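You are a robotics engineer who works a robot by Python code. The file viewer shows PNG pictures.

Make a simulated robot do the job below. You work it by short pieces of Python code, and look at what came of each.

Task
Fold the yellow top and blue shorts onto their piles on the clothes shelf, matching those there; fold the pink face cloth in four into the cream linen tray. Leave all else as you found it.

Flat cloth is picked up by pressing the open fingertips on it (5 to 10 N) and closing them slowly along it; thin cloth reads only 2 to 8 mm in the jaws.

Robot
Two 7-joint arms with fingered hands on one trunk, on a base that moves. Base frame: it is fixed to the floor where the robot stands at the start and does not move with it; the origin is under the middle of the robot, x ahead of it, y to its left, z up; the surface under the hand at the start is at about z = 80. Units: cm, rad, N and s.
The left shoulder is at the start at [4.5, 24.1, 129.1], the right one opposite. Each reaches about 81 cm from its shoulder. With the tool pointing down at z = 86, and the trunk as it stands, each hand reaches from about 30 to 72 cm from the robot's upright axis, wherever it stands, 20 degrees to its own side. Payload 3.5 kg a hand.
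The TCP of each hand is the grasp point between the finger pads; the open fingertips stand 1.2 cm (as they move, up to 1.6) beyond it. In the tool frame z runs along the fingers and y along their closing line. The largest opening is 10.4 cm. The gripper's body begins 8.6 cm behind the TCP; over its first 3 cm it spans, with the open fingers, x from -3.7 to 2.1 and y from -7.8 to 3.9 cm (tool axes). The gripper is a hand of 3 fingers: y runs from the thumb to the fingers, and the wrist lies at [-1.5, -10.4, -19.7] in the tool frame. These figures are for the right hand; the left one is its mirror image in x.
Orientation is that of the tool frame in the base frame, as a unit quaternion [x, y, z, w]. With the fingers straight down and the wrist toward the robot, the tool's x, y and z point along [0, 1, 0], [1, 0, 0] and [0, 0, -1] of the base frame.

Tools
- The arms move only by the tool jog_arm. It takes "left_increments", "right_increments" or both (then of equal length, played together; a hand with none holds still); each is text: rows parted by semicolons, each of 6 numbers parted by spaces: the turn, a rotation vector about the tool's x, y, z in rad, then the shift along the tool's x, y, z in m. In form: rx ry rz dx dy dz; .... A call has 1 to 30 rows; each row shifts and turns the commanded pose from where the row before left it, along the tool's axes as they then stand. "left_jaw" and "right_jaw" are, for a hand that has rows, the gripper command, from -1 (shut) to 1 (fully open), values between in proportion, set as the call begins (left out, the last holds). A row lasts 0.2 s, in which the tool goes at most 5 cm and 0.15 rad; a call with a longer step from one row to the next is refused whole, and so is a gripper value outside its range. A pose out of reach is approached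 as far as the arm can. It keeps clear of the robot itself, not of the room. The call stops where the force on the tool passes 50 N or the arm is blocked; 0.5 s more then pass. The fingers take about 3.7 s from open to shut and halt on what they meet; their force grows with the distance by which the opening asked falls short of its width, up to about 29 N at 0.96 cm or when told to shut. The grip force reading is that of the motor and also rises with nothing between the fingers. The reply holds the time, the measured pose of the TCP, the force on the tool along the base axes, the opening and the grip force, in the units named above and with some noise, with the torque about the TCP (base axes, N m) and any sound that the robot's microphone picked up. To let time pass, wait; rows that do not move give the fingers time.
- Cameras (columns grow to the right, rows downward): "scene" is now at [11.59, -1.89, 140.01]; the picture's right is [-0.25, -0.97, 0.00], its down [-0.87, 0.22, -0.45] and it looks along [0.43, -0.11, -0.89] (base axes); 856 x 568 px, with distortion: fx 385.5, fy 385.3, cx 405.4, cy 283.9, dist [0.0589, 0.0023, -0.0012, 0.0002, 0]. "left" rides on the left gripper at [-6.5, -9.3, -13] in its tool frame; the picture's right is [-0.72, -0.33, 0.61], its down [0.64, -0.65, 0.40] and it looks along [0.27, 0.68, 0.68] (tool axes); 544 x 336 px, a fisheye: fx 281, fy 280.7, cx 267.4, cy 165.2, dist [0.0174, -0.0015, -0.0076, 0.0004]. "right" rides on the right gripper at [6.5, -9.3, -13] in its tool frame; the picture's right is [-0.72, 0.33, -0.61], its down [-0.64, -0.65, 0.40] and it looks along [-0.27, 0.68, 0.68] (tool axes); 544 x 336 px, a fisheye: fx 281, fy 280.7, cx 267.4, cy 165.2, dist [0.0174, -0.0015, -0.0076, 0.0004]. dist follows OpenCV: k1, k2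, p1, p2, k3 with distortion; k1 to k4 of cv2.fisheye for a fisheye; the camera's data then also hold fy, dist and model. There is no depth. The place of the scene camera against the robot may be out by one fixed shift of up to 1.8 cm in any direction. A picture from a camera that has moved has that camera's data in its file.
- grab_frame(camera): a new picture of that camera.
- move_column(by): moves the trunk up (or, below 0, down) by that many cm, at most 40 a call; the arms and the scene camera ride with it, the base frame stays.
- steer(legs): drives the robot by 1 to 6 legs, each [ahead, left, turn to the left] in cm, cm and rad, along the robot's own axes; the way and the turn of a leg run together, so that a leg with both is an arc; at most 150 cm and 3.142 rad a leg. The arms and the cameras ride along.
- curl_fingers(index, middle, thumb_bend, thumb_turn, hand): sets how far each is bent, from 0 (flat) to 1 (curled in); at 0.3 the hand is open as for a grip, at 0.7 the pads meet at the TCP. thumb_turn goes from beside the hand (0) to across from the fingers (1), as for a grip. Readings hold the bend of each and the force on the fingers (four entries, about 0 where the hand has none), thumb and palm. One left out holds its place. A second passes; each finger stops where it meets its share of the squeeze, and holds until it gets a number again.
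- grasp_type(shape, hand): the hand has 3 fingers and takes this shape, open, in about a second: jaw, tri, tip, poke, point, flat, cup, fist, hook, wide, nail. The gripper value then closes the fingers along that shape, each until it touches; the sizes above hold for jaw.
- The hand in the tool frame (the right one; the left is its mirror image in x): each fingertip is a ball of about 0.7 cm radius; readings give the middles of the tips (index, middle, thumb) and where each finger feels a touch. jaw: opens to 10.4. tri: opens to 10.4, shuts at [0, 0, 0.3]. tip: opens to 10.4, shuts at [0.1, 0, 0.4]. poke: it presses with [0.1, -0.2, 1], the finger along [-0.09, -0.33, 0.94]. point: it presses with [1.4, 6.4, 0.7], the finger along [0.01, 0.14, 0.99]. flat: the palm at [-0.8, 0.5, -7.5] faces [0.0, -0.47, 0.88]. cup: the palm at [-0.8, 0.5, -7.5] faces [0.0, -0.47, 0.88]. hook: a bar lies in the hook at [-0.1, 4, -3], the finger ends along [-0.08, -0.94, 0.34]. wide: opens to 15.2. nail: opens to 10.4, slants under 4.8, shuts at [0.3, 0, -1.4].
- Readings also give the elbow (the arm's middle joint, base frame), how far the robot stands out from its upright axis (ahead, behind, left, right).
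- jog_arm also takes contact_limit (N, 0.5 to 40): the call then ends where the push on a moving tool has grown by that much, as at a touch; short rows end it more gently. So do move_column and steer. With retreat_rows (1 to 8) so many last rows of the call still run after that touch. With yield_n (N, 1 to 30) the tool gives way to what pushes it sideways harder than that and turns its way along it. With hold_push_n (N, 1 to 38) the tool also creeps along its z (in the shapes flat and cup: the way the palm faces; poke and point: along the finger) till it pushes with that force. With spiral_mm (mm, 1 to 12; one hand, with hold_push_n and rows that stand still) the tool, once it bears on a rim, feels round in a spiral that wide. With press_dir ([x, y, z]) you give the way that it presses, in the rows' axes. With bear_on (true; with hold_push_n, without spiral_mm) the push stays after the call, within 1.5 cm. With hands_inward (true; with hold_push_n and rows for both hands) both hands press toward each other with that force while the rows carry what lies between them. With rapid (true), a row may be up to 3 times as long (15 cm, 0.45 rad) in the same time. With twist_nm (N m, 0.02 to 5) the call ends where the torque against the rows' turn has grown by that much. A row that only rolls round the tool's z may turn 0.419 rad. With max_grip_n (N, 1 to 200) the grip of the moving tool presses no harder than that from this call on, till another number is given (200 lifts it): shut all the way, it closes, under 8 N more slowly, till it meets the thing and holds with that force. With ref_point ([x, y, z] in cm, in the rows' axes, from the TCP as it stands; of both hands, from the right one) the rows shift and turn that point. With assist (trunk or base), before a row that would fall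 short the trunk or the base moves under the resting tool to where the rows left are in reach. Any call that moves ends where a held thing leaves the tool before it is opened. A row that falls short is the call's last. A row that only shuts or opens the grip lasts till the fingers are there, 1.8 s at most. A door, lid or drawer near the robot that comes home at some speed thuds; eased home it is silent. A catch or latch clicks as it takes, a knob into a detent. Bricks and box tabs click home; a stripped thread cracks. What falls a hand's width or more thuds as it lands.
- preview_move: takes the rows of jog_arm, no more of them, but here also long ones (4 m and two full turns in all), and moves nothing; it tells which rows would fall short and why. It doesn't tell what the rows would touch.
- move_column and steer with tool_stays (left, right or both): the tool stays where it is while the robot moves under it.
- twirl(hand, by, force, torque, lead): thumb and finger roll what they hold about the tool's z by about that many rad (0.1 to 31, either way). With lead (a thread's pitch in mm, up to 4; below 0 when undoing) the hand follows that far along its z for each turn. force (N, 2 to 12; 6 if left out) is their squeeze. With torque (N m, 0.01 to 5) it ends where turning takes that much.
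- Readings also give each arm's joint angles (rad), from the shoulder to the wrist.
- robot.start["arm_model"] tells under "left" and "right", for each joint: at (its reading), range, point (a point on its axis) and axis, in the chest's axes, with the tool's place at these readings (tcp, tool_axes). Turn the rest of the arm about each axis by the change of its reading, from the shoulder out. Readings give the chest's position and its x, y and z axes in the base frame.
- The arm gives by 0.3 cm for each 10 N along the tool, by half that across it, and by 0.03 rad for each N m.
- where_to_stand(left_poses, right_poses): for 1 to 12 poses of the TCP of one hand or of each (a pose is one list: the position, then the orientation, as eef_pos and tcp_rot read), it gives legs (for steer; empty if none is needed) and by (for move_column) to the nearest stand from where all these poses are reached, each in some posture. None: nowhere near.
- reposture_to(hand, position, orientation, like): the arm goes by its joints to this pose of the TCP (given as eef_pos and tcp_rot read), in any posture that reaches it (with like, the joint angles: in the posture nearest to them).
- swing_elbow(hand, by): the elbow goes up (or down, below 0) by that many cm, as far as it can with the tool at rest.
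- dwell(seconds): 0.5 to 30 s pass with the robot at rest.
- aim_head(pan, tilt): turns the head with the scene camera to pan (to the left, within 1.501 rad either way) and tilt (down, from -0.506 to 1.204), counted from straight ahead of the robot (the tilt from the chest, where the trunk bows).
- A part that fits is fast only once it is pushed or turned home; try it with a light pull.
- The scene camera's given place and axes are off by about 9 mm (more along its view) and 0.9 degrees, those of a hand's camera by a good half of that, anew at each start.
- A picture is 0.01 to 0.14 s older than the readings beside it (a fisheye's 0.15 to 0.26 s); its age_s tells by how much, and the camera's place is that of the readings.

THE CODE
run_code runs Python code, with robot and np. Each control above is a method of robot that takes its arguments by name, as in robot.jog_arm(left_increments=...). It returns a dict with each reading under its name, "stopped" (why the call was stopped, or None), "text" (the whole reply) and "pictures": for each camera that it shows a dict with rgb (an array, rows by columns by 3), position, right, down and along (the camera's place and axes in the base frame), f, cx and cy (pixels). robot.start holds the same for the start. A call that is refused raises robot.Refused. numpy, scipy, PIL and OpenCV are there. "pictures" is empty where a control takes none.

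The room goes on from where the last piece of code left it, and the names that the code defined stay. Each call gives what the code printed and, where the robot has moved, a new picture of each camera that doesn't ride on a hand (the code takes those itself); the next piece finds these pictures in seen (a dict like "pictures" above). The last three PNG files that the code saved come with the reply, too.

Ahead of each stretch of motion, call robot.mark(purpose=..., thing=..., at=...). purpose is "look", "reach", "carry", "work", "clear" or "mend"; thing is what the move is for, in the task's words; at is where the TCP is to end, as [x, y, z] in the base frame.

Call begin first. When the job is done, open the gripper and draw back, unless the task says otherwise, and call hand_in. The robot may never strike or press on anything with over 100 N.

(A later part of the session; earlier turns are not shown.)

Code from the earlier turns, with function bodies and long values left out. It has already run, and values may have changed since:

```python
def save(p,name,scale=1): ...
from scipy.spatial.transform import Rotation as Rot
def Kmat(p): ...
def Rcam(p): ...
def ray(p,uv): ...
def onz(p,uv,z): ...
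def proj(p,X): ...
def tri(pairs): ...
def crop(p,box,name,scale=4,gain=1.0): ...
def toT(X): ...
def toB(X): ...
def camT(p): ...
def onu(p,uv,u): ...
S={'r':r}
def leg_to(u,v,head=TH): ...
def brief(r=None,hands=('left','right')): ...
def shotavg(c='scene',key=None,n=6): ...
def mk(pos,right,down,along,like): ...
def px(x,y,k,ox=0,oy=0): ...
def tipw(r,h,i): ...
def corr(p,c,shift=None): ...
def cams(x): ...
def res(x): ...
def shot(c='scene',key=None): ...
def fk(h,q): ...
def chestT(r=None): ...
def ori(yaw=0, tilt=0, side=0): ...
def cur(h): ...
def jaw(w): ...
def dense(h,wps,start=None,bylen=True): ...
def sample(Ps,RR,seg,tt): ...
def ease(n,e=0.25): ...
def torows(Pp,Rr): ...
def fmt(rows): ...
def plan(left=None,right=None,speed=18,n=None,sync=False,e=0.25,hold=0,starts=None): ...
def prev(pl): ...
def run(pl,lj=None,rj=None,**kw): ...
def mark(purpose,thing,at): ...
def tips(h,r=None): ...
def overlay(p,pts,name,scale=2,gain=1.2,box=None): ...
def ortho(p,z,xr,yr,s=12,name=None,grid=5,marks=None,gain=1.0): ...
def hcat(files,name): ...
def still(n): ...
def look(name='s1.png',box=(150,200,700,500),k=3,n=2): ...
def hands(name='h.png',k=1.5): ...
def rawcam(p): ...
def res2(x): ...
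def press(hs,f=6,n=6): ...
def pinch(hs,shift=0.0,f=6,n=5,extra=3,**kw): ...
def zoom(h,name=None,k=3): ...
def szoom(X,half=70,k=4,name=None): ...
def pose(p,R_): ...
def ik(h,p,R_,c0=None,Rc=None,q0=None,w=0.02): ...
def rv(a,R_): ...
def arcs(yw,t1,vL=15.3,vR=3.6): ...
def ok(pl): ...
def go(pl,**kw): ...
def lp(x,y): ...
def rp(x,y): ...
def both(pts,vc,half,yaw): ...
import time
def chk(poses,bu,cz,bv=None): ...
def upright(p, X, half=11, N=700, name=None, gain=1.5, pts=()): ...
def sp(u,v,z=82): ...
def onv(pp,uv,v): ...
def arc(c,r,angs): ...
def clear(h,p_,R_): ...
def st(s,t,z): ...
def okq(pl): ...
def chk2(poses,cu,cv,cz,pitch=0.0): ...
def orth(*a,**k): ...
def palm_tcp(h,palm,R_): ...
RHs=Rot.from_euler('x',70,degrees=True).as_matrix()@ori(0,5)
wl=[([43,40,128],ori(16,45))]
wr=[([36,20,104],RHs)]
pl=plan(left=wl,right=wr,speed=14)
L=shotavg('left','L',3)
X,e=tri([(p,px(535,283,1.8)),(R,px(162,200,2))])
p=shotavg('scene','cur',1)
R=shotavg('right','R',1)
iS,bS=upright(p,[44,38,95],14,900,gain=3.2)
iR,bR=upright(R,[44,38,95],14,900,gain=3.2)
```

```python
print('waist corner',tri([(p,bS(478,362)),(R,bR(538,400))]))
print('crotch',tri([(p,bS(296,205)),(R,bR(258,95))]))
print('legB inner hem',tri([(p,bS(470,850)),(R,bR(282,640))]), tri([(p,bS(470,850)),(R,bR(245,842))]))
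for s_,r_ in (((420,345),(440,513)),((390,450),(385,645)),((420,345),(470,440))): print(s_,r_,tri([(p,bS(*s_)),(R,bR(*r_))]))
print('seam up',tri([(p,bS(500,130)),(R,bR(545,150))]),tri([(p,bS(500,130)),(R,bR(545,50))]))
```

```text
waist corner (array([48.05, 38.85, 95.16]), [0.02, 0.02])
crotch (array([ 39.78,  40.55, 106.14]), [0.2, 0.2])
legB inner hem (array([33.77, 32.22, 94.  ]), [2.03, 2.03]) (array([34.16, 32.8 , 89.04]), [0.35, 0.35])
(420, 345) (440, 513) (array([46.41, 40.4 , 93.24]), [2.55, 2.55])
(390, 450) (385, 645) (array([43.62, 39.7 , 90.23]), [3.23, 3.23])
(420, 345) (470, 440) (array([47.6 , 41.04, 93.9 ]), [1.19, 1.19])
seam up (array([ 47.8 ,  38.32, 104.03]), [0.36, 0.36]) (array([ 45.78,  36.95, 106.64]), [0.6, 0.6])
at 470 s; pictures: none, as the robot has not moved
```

```python
def frame(z,y):
    z=np.array(z,float); z/=np.linalg.norm(z); y=np.array(y,float); y-=z*(y@z); y/=np.linalg.norm(y); return np.c_[np.cross(y,z),y,z]
RA=frame([0.42,0.85,-0.32],[0.88,-0.36,0.3]); print(RA.round(2))
mark('reach','blue shorts',[47.5,30.8,96.4])
wl=[([43,33,128],ori(-10,45))]
wr=[([44.3,22.8,98.5],RA)]
pl=plan(left=wl,right=wr,speed=8,e=0.5); go(pl,rj=jaw(5.5)); brief()
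time.sleep(3)
p=shotavg('scene','cur',1); R=shotavg('right','R',1)
iS,bS=upright(p,[46,30,96],12,800,gain=3.0); iR,bR=upright(R,[47,30,96],9,800,gain=3.0); hcat([iS,iR],'s1.png')
```

```text
[[-0.14  0.9   0.42]
 [ 0.41 -0.33  0.85]
 [ 0.9   0.29 -0.32]]
t 473.6 stopped: None
left pos [ 43.    32.99 127.92] y [ 0.7  -0.12  0.71] z [ 0.7  -0.13 -0.71] F [ 0.32  0.02 -1.5 ] w 0.0 gf 15.3 elbow [ 18.94  63.05 122.  ]
right pos [44.19 22.82 98.55] y [ 0.9  -0.33  0.29] z [ 0.42  0.85 -0.32] F [-0.38 -0.38  2.9 ] w 5.5 gf 0.1 elbow [ 1.59 -2.48 95.8 ]
base [-11.14  21.64] -0.004 chest [ -7.66  21.58 125.35] travel [-34.8, 40.7] head [0.0, 0.867]
at 475 s; pictures: scene, s1.png
```

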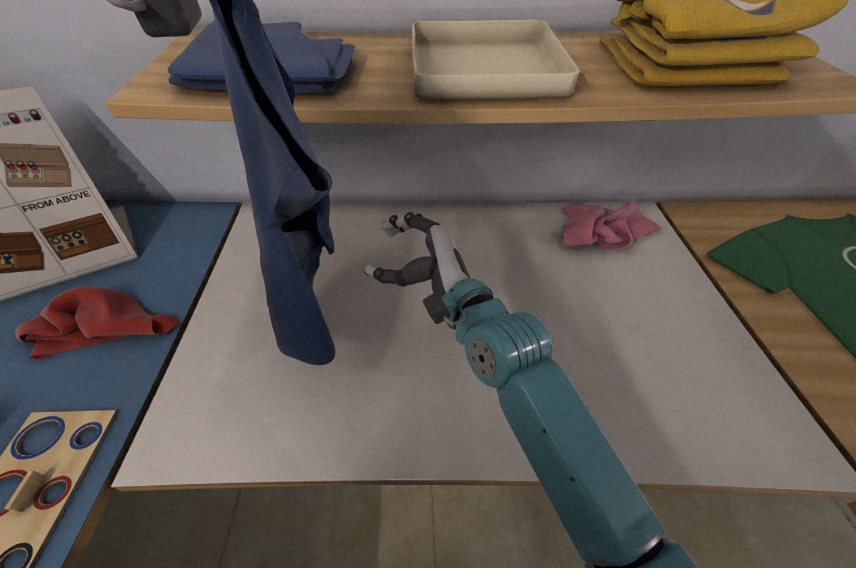

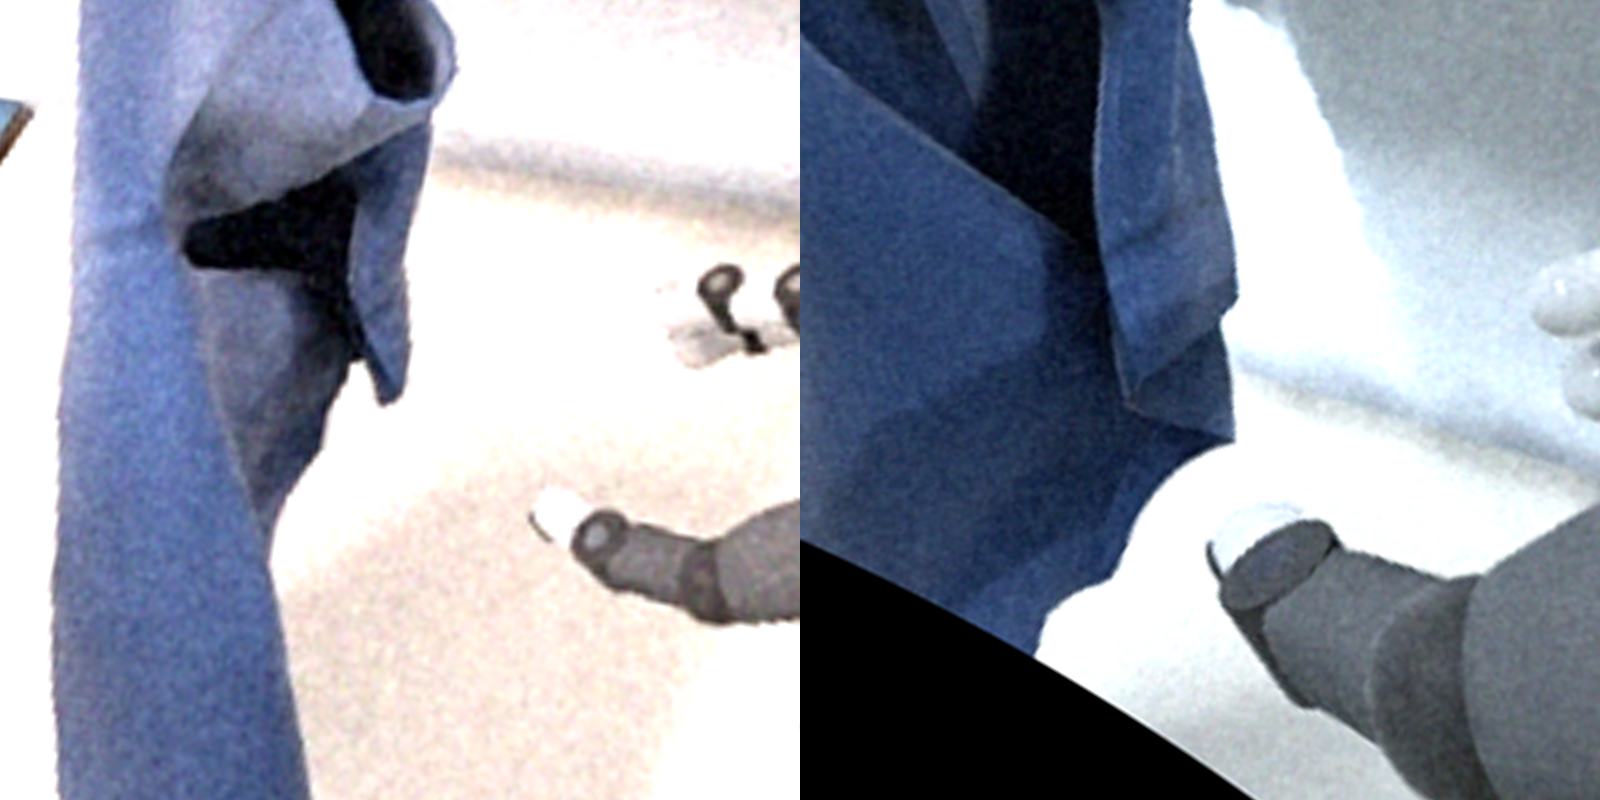

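```python
p=shotavg('scene','cur',3); R=shotavg('right','R',3)
iS,bS=upright(p,[46.5,30,97],6,800,gain=3.0); iR,bR=upright(R,[46.5,30,97],6,800,gain=3.2); hcat([iS,iR],'s1.png')
```

```text
at 475 s; pictures: s1.png
```

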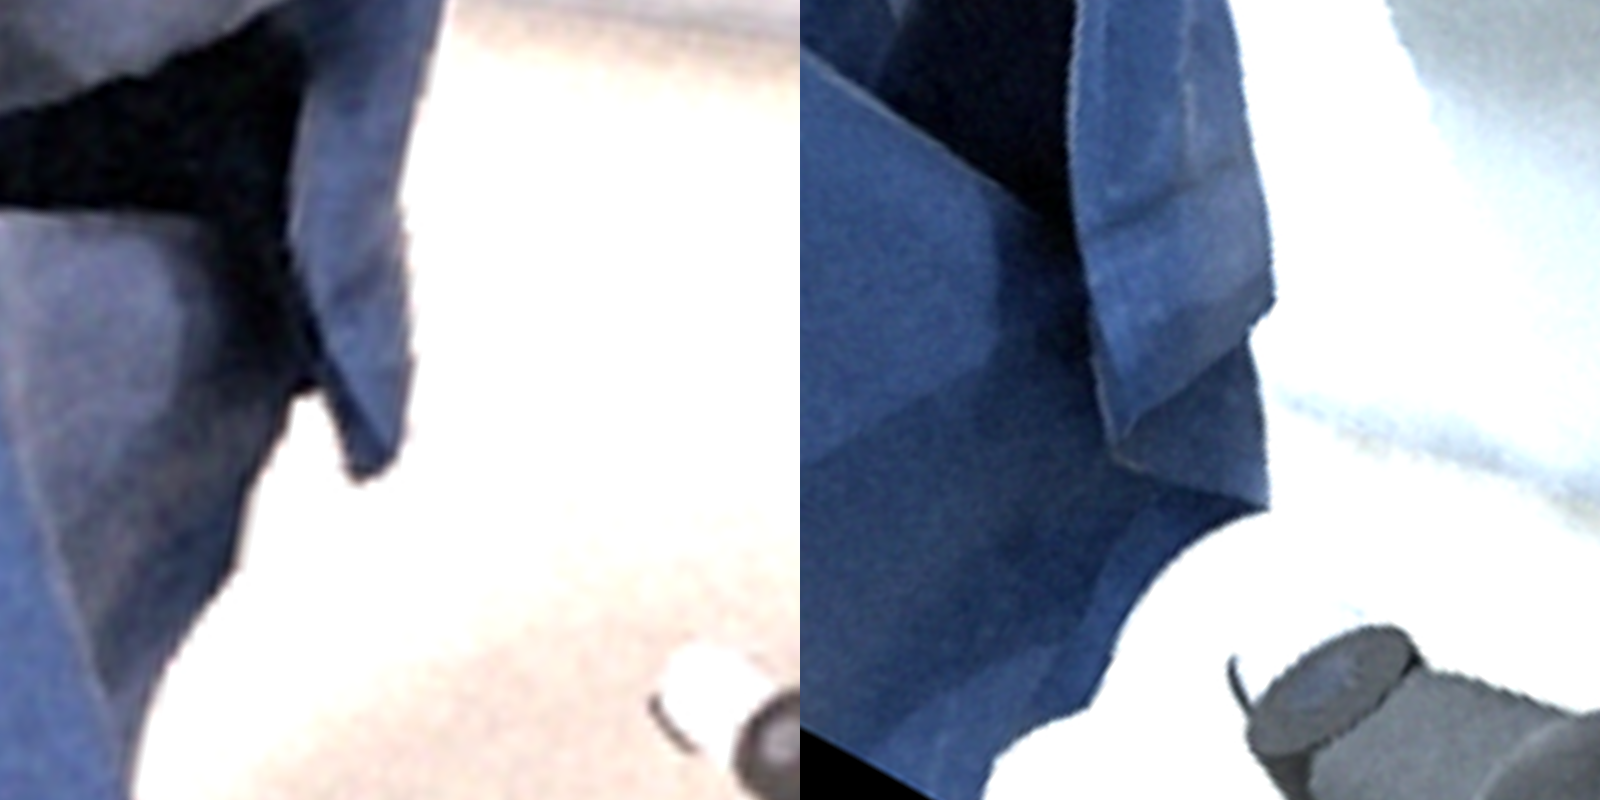

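```python
for nm,s_,r_ in (('tip',(385,458),(320,445)),('tip2',(360,478),(335,467)),('outer',(408,212),(474,300)),('outer2',(412,360),(474,300)),('inner',(322,388),(468,505)),('band at fold',(318,318),(285,238)),('fold up',(292,200),(272,100))):
    print(nm,tri([(p,bS(*s_)),(R,bR(*r_))]))
print(R['position'])
```

```text
tip (array([44.82, 29.94, 97.08]), [0.23, 0.23])
tip2 (array([45.47, 30.39, 96.2 ]), [0.04, 0.04])
outer (array([49.91, 30.82, 97.58]), [0.2, 0.2])
outer2 (array([46.71, 29.43, 98.31]), [0.6, 0.6])
inner (array([51.98, 32.59, 92.06]), [0.14, 0.14])
band at fold (array([44.97, 30.83, 99.75]), [0.0, 0.0])
fold up (array([ 45.31,  31.28, 101.55]), [0.01, 0.01])
[ 30.17  17.59 105.85]
at 475 s; pictures: none, as the robot has not moved
```

```python
RA=frame([0.58,0.72,-0.36],[0.78,-0.6,0.05]); print(RA.round(2))
tg=np.array([46.0,30.4,98.6])
go(plan(right=[(tg-4.5*RA[:,2],RA),(tg-0.3*RA[:,2],RA)],speed=7),rj=jaw(5.0)); brief(hands=('right',)); print(tips('right'))
p=shotavg('scene','cur',2); R=shotavg('right','R',2)
iS,bS=upright(p,tg,7,800,gain=2.6,pts=[tg]); iR,bR=upright(R,tg,6,800,gain=3.0,pts=[tg]); hcat([iS,iR],'s1.png')
```

```text
[[ 0.18  0.79  0.58]
 [ 0.32 -0.61  0.73]
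 [ 0.93  0.05 -0.36]]
t 480.2 stopped: None
right pos [45.87 30.18 98.67] y [ 0.79 -0.61  0.05] z [ 0.59  0.73 -0.36] F [-0.31 -1.32  3.5 ] w 4.95 gf 0.0 elbow [ 11.52  -2.08 100.2 ]
base [-11.14  21.64] -0.004 chest [ -7.65  21.56 125.32] travel [-34.8, 40.7] head [0.0, 0.867]
[[48.71 28.65 99.31]
 [48.42 28.16 97.61]
 [43.54 32.43 98.45]]
at 480 s; pictures: scene, s1.png
```

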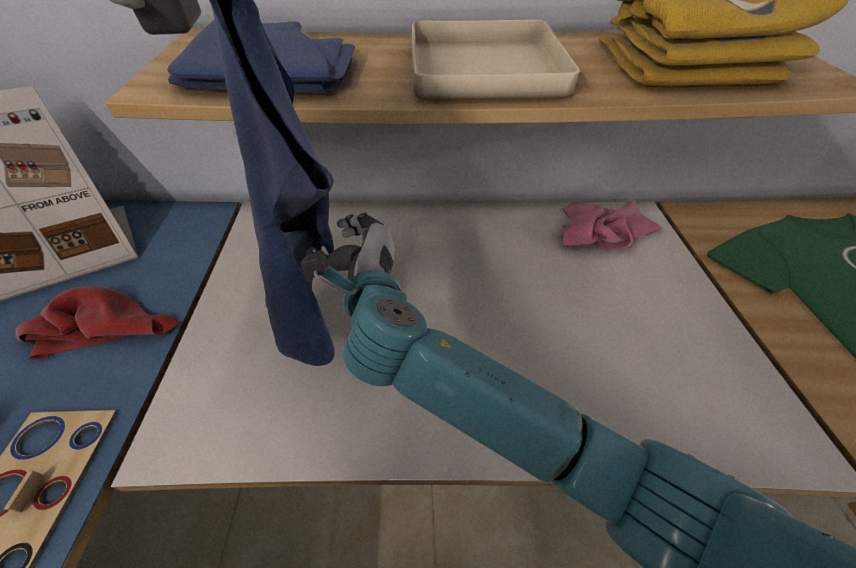

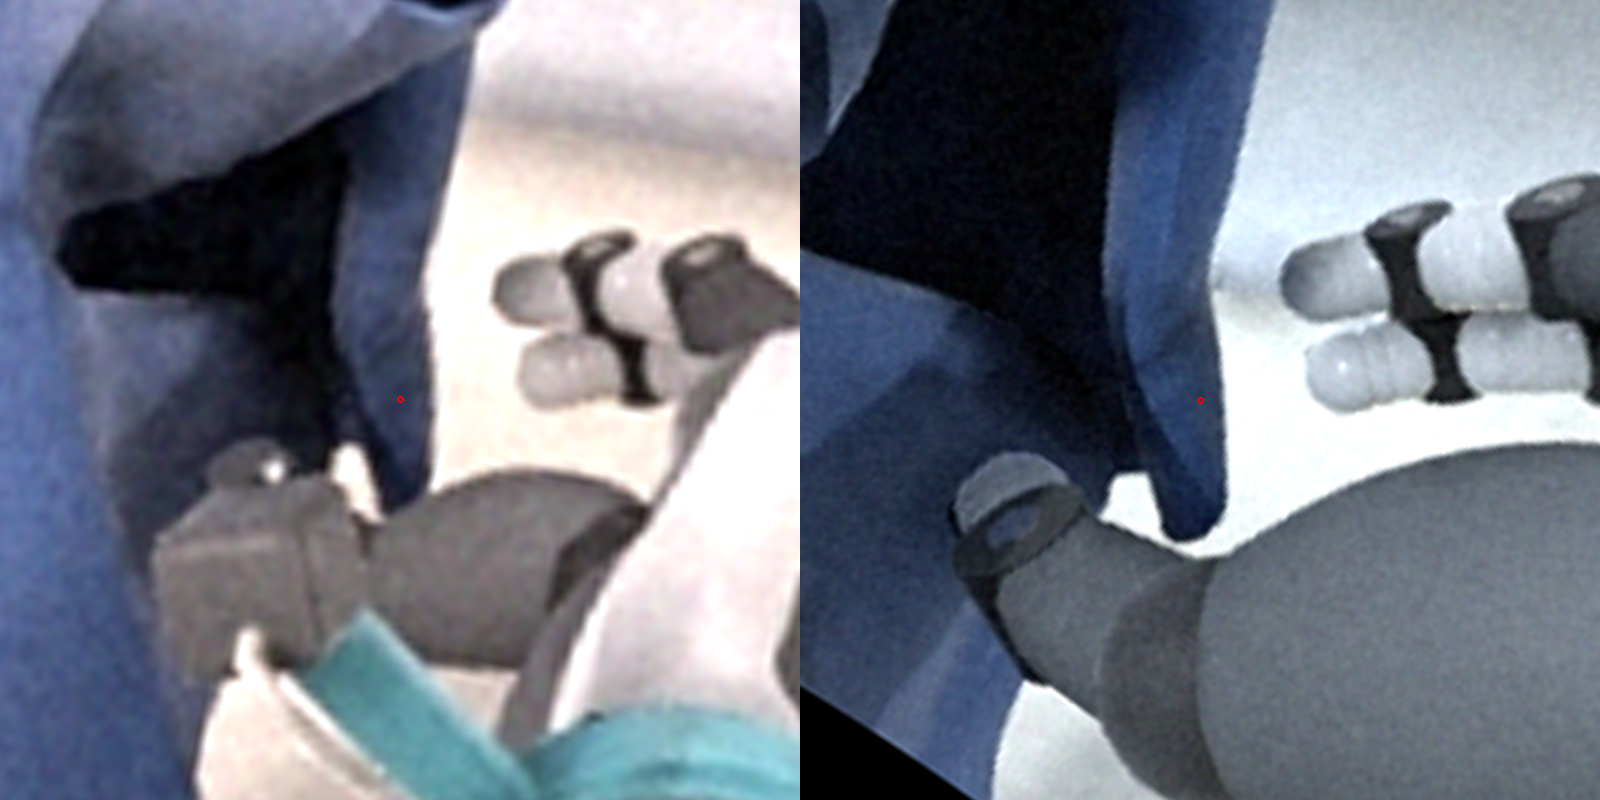

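```python
go(plan(right=[(tg+0.3*RA[:,2]+[0,0,-0.1],RA)],n=4,e=0,hold=8),rj=-1,max_grip_n=15); brief(hands=('right',)); print(tips('right'))
p=shotavg('scene','cur',1); R=shotavg('right','R',1)
iS,bS=upright(p,tg,7,800,gain=2.6); iR,bR=upright(R,tg,6,800,gain=3.0); hcat([iS,iR],'s1.png')
```

```text
t 483.0 stopped: None
right pos [46.17 30.59 98.42] y [ 0.79 -0.61  0.05] z [ 0.59  0.72 -0.36] F [-0.72 -1.39  3.1 ] w 0.0 gf 15.1 elbow [ 11.64  -1.59 100.4 ]
base [-11.14  21.64] -0.004 chest [ -7.65  21.58 125.32] travel [-34.8, 40.7] head [0.0, 0.867]
[[46.65 31.1  99.09]
 [46.52 30.26 97.25]
 [45.51 31.72 98.22]]
at 484 s; pictures: scene, s1.png
```

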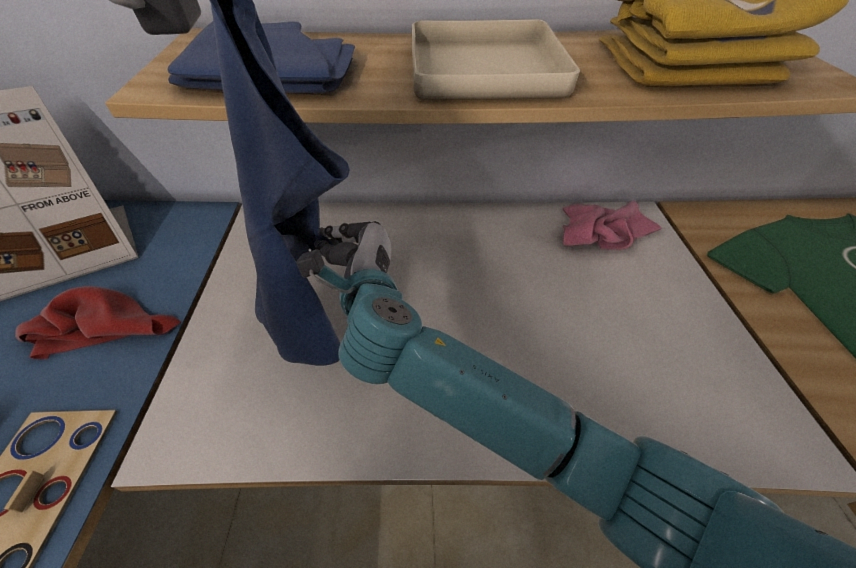

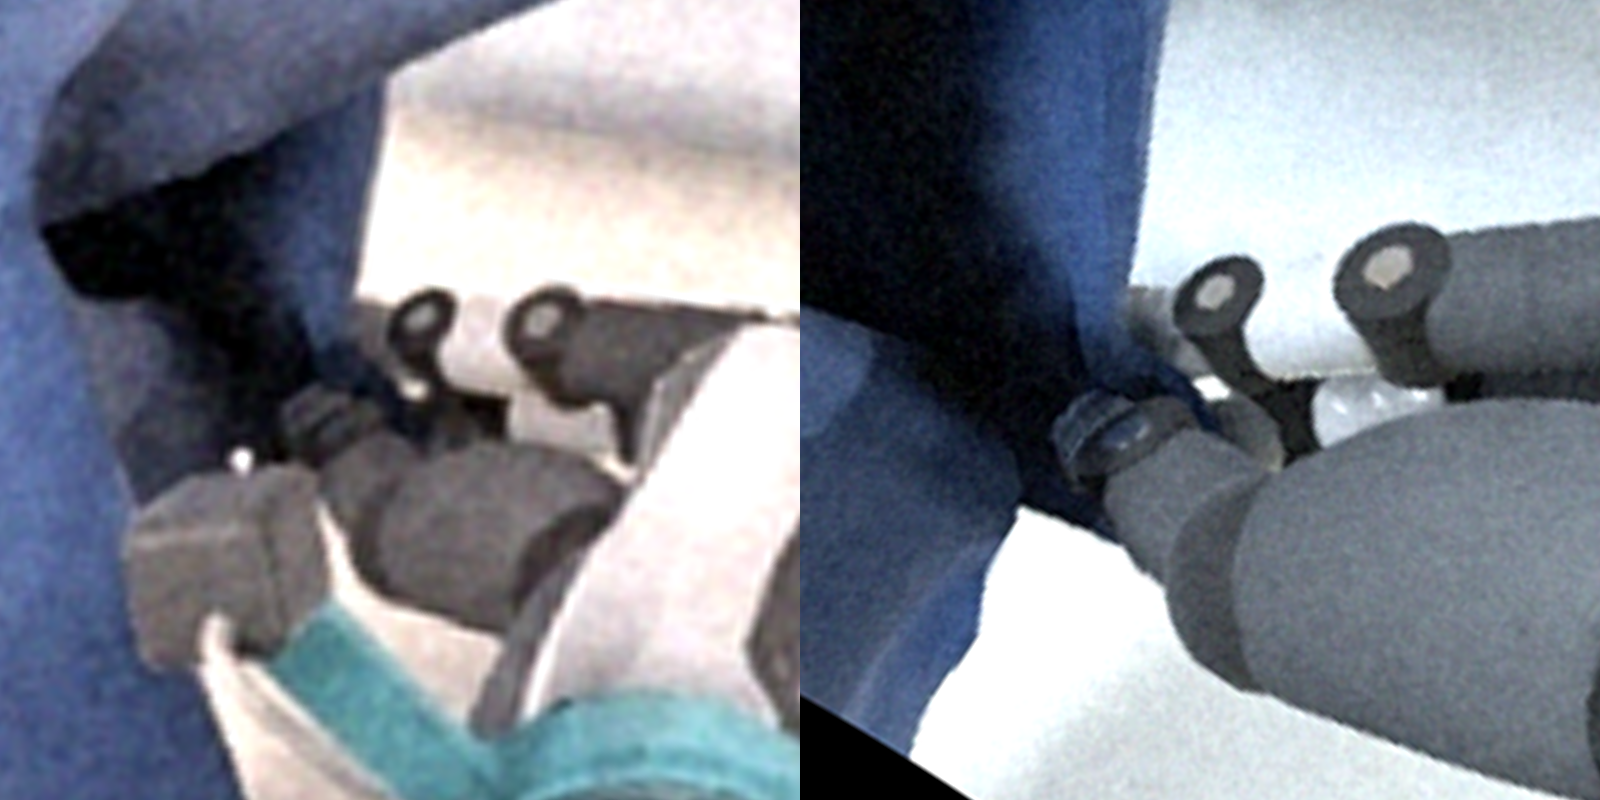

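```python
RB=ori(52,52)
mark('work','blue shorts',[45,18,123])
from scipy.spatial.transform import Slerp
def sl(Ra,Rb,f): return Slerp([0,1],Rot.from_matrix([Ra,Rb]))([f]).as_matrix()[0]
wr=[([46,24,102.5],sl(RA,RB,0.25)),([45.5,18,112],sl(RA,RB,0.7)),([45,18,123],RB)]
wl=[([42,38,125],ori(-22,45)),([39,41,115],ori(-35,42)),([37.5,36,105],ori(-45,40))]
pl=plan(left=wl,right=wr,speed=16,sync=True); go(pl); brief()
p=shotavg('scene','cur',1); overlay(p,[],'s1.png',1.8,2.0); hands()
```

```text
t 488.8 stopped: None
left pos [ 37.43  36.06 105.08] y [ 0.54 -0.54  0.64] z [ 0.45 -0.45 -0.77] F [ 1.75 -0.02  0.  ] w 0.0 gf 15.0 elbow [  5.2   72.44 116.  ]
right pos [ 45.13  17.95 122.95] y [0.38 0.48 0.79] z [ 0.48  0.62 -0.62] F [ 0.02 -0.32 -1.5 ] w 0.0 gf 14.7 elbow [ 16.46 -23.01 127.5 ]
base [-11.14  21.64] -0.004 chest [ -7.65  21.57 125.35] travel [-34.8, 40.7] head [0.0, 0.867]
at 492 s; pictures: scene, s1.png, h.png
```

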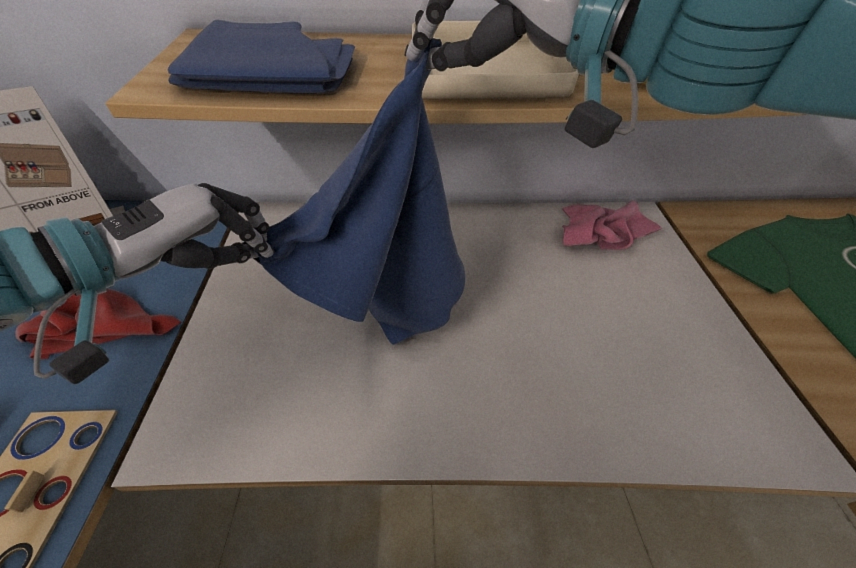

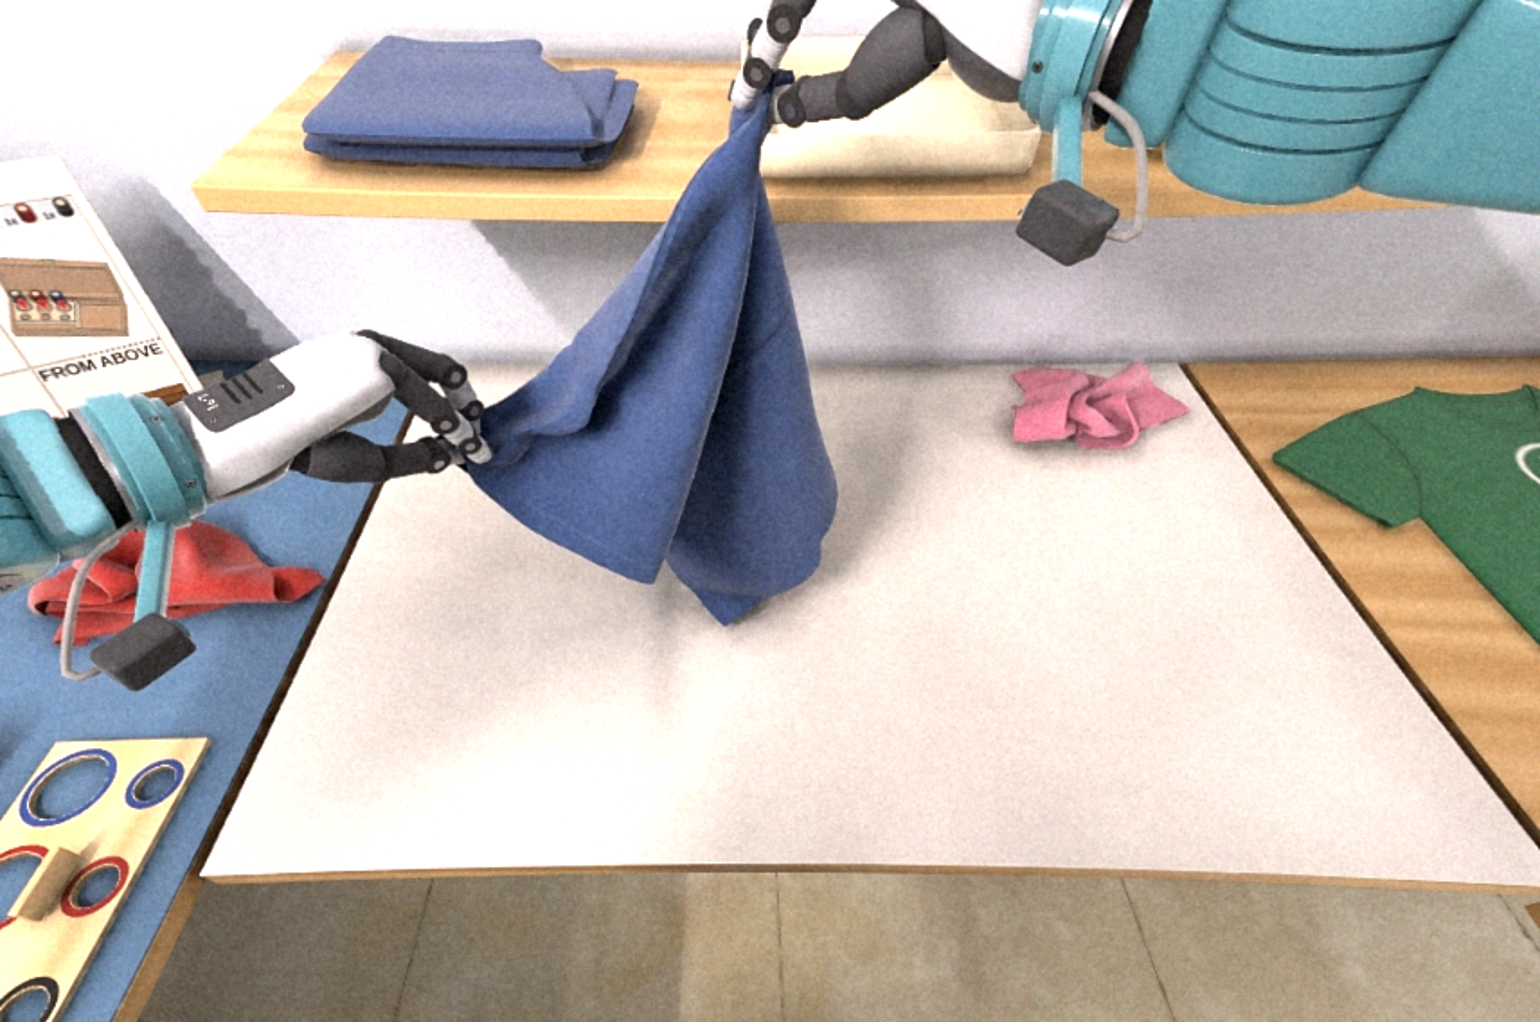

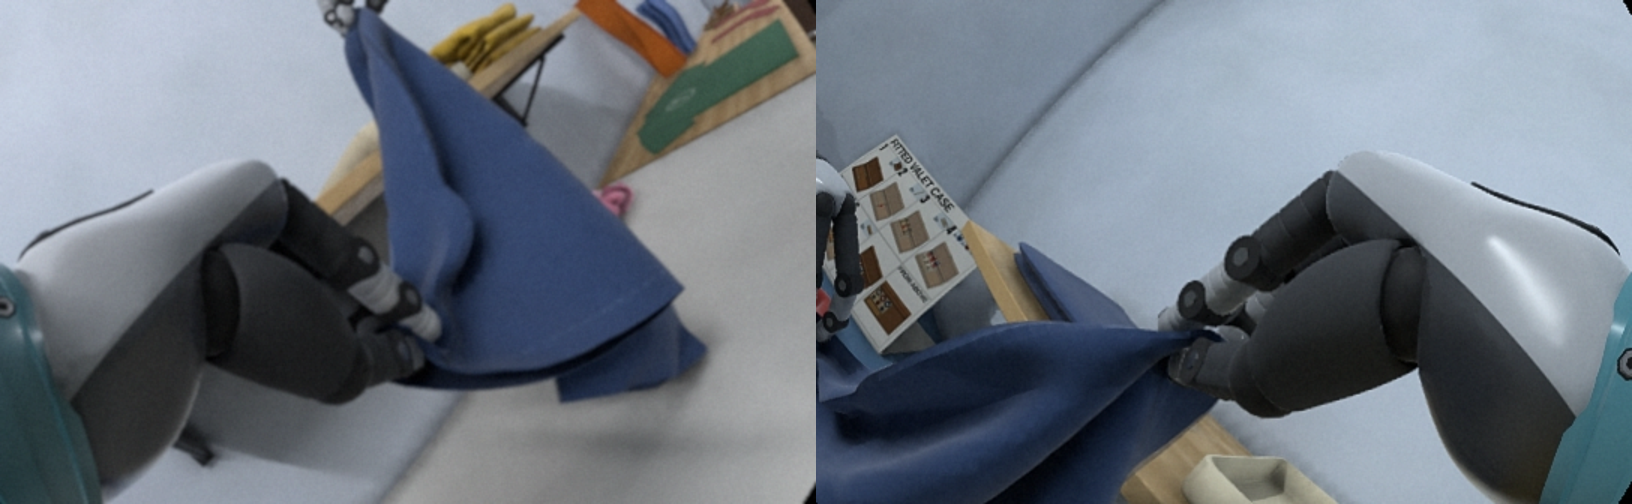

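```python
mark('reach','blue shorts',[44,33,100])
RB2=ori(80,50)
pl=plan(left=[([34.5,27,98],ori(-40,40))],right=[([44,16,124],RB2)],speed=12); go(pl)
RLh=frame([0.25,-0.9,-0.35],[0.95,0.25,0.1])
pl=plan(left=[([33.8,28,98],ori(-40,40)),([33,33,99],sl(ori(-40,40),RLh,0.3)),([43,36,101],RLh)],speed=12)
go(pl,lj=jaw(5)); brief()
time.sleep(3)
p=shotavg('scene','cur',1); L=shotavg('left','L',1)
iS,bS=upright(p,[45,18,103],22,900,gain=2.6); iL,bL=upright(L,[45,18,103],20,900,gain=2.6); hcat([iS,iL],'s1.png')
```

```text
t 499.3 stopped: None
left pos [ 42.9   36.16 100.85] y [0.97 0.24 0.09] z [ 0.25 -0.9  -0.35] F [-4.78  5.14 -0.2 ] w 4.95 gf 0.0 elbow [  4.72  67.68 107.1 ]
right pos [ 43.98  16.09 124.03] y [0.11 0.63 0.77] z [ 0.14  0.76 -0.64] F [-0.88 -0.48 -2.1 ] w 0.0 gf 14.9 elbow [ 18.16 -20.87 127.8 ]
base [-11.14  21.64] -0.004 chest [ -7.65  21.56 125.36] travel [-34.8, 40.7] head [0.0, 0.867]
at 503 s; pictures: scene, s1.png
```

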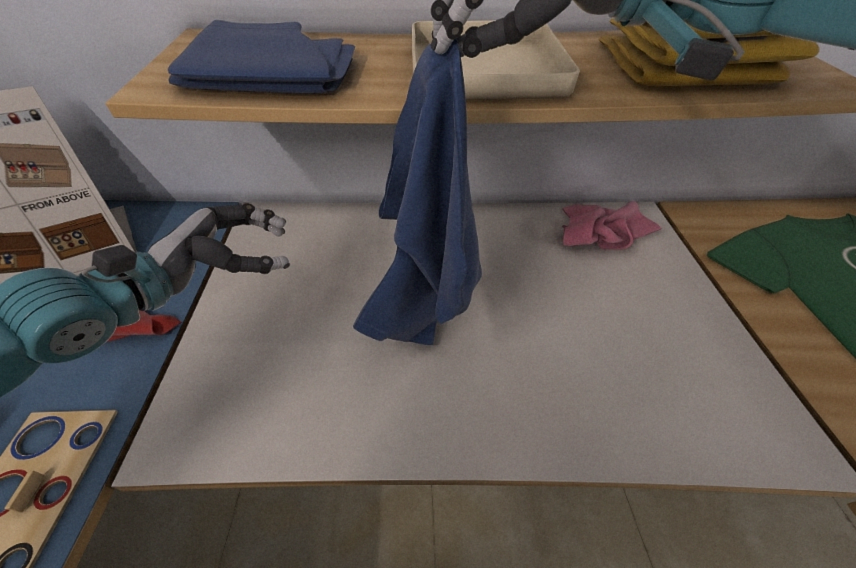

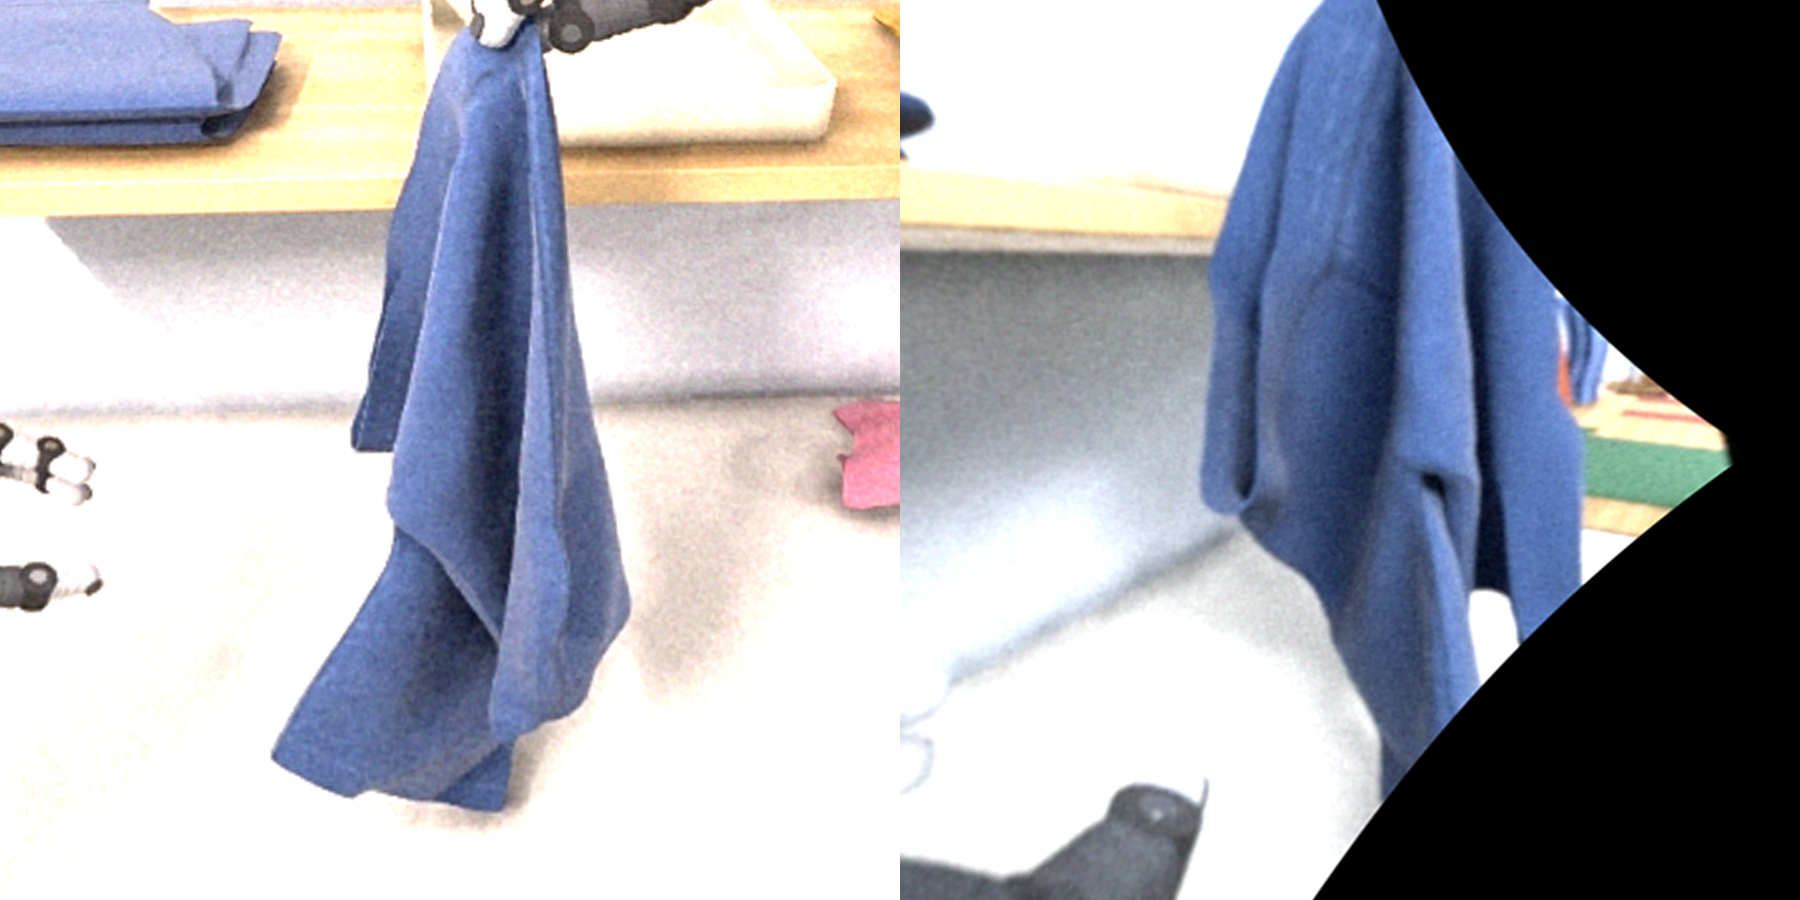

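```python
p=shotavg('scene','cur',3); L=shotavg('left','L',3)
X,e=tri([(p,bS(355,448)),(L,bL(335,512))]); print(X,e,np.linalg.norm(X-cur('right')[0]))
iS,bS=upright(p,X+[0,0,3],8,800,gain=2.8); iL,bL=upright(L,X+[0,0,3],8,800,gain=2.6); hcat([iS,iL],'s1.png')
```

```text
[ 47.72  22.79 101.12] [0.01, 0.01] 24.162468263650805
at 509 s; pictures: s1.png
```

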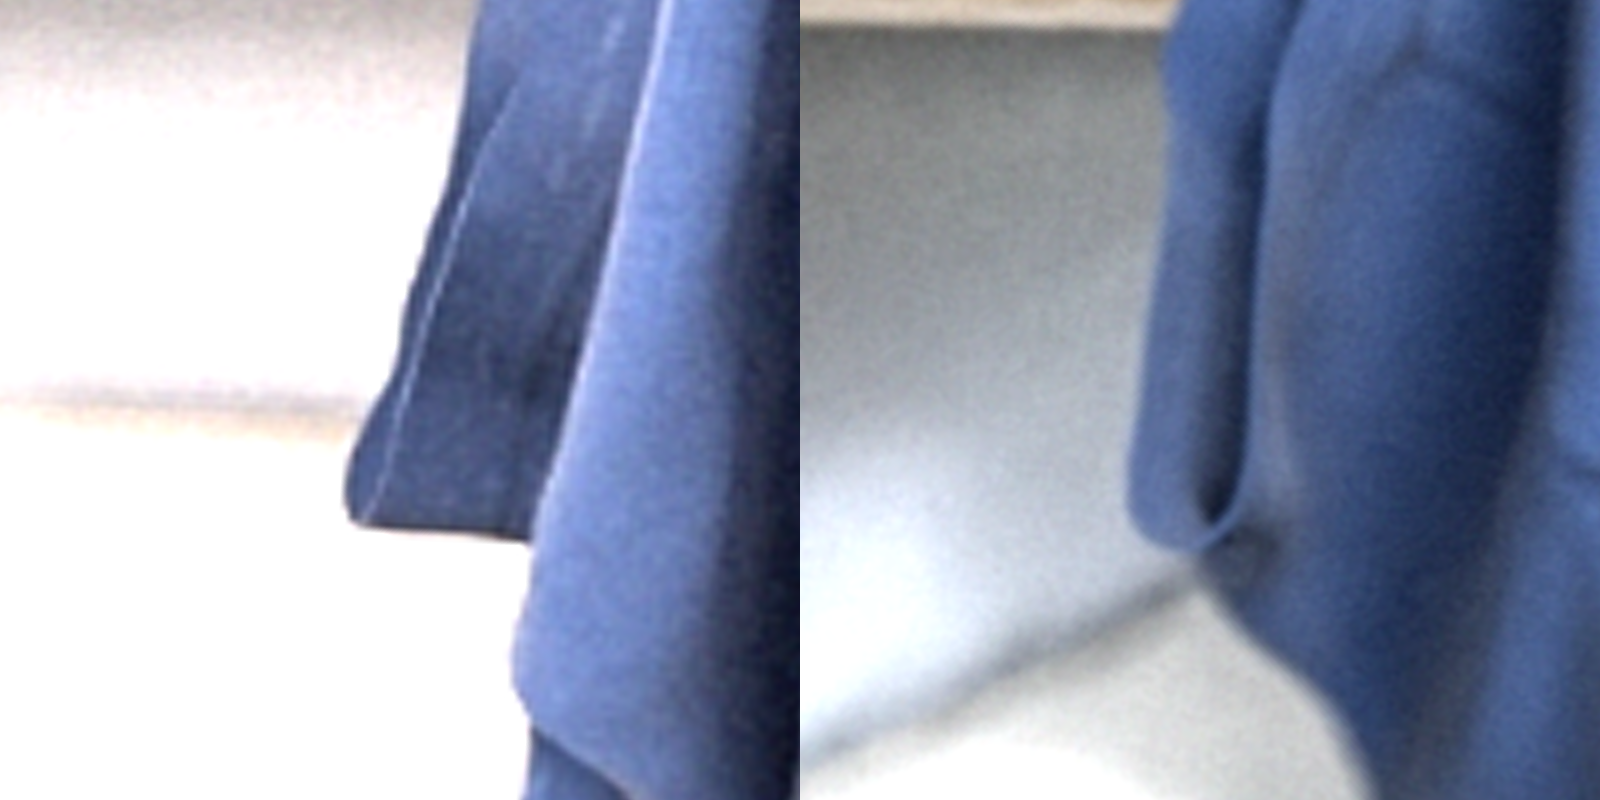

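```python
RLh=frame([0.15,-0.92,-0.36],[0.98,0.15,0.03])
tgB=np.array([47.6,21.6,102.7])
mark('reach','blue shorts',tgB)
go(plan(left=[(tgB-5*RLh[:,2],RLh),(tgB,RLh)],speed=10),lj=jaw(4.4)); brief(hands=('left',)); print(tips('left'))
p=shotavg('scene','cur',1); L=shotavg('left','L',1)
iS,bS=upright(p,tgB,7,700,gain=2.6,pts=[tgB]); iL,bL=upright(L,tgB,6,700,gain=2.6,pts=[tgB]); hcat([iS,iL],'s1.png')
```

```text
t 512.2 stopped: None
left pos [ 47.65  21.56 102.68] y [0.99 0.15 0.03] z [ 0.15 -0.92 -0.36] F [-3.94  4.96 -1.6 ] w 4.45 gf 0.1 elbow [ 13.5   57.17 104.7 ]
base [-11.14  21.64] -0.004 chest [ -7.66  21.58 125.37] travel [-34.8, 40.7] head [0.0, 0.867]
[[ 50.63  21.41 103.22]
 [ 50.52  22.02 101.64]
 [ 44.72  20.8  102.43]]
at 513 s; pictures: scene, s1.png
```

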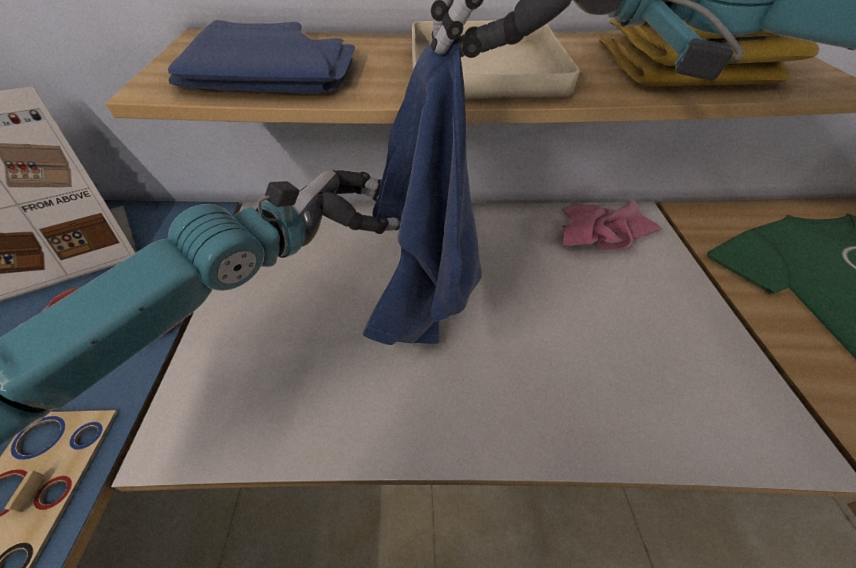

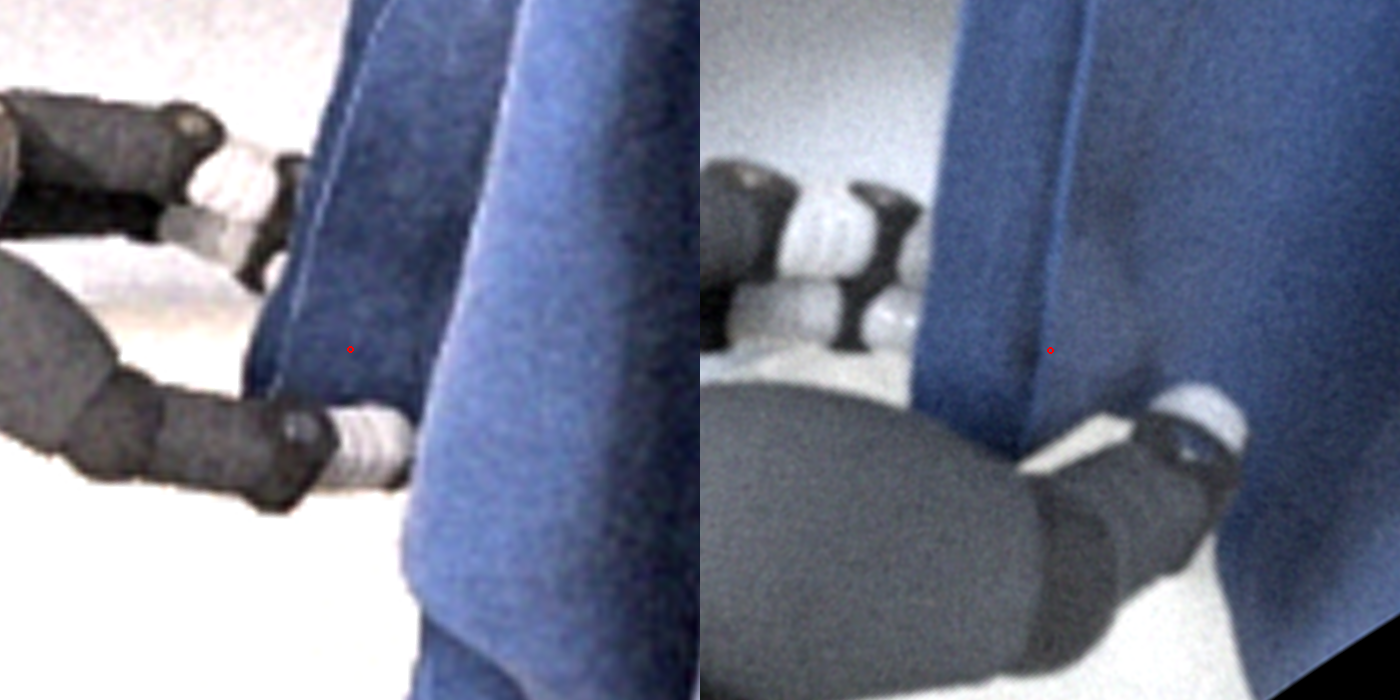

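```python
go(plan(left=[([48.1,22.0,102.8],RLh)],n=3,e=0,hold=8),lj=-1,max_grip_n=15); brief(hands=('left',))
print(np.linalg.norm(cur('left')[0]-cur('right')[0]))
mark('work','blue shorts',[38,11,120])
vs=22.0
RL2=ori(-32,30); RR2=ori(52,42)
wl=[([45,28.5,108],sl(RLh,RL2,0.35)),([41,32,115],sl(RLh,RL2,0.75)),([38,vs+10.8,120],RL2)]
wr=[([42.5,13.5,122.5],sl(RB2,RR2,0.35)),([40,11.6,121],sl(RB2,RR2,0.75)),([38,vs-10.8,120],RR2)]
pl=plan(left=wl,right=wr,speed=14,sync=True); go(pl); brief()
p=shotavg('scene','cur',1); overlay(p,[],'s1.png',1.8,2.0); hands()
```

```text
t 515.2 stopped: None
left pos [ 48.09  22.05 102.82] y [0.99 0.15 0.03] z [ 0.15 -0.92 -0.36] F [-4.18  4.75 -0.5 ] w 0.0 gf 15.5 elbow [ 13.79  57.51 105.2 ]
base [-11.14  21.64] -0.004 chest [ -7.65  21.57 125.37] travel [-34.8, 40.7] head [0.0, 0.867]
22.40822393676037
t 519.7 stopped: None
left pos [ 38.01  32.71 120.  ] y [ 0.74 -0.46  0.5 ] z [ 0.42 -0.27 -0.87] F [ 1.17 -2.   -1.2 ] w 0.0 gf 15.4 elbow [ 13.86  68.62 122.1 ]
right pos [ 38.02  11.17 120.06] y [0.45 0.59 0.67] z [ 0.41  0.53 -0.74] F [-0.64  0.49 -0.8 ] w 0.0 gf 14.9 elbow [  9.08 -27.65 133.3 ]
base [-11.14  21.64] -0.004 chest [ -7.64  21.56 125.32] travel [-34.8, 40.7] head [0.0, 0.867]
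at 522 s; pictures: scene, s1.png, h.png
```

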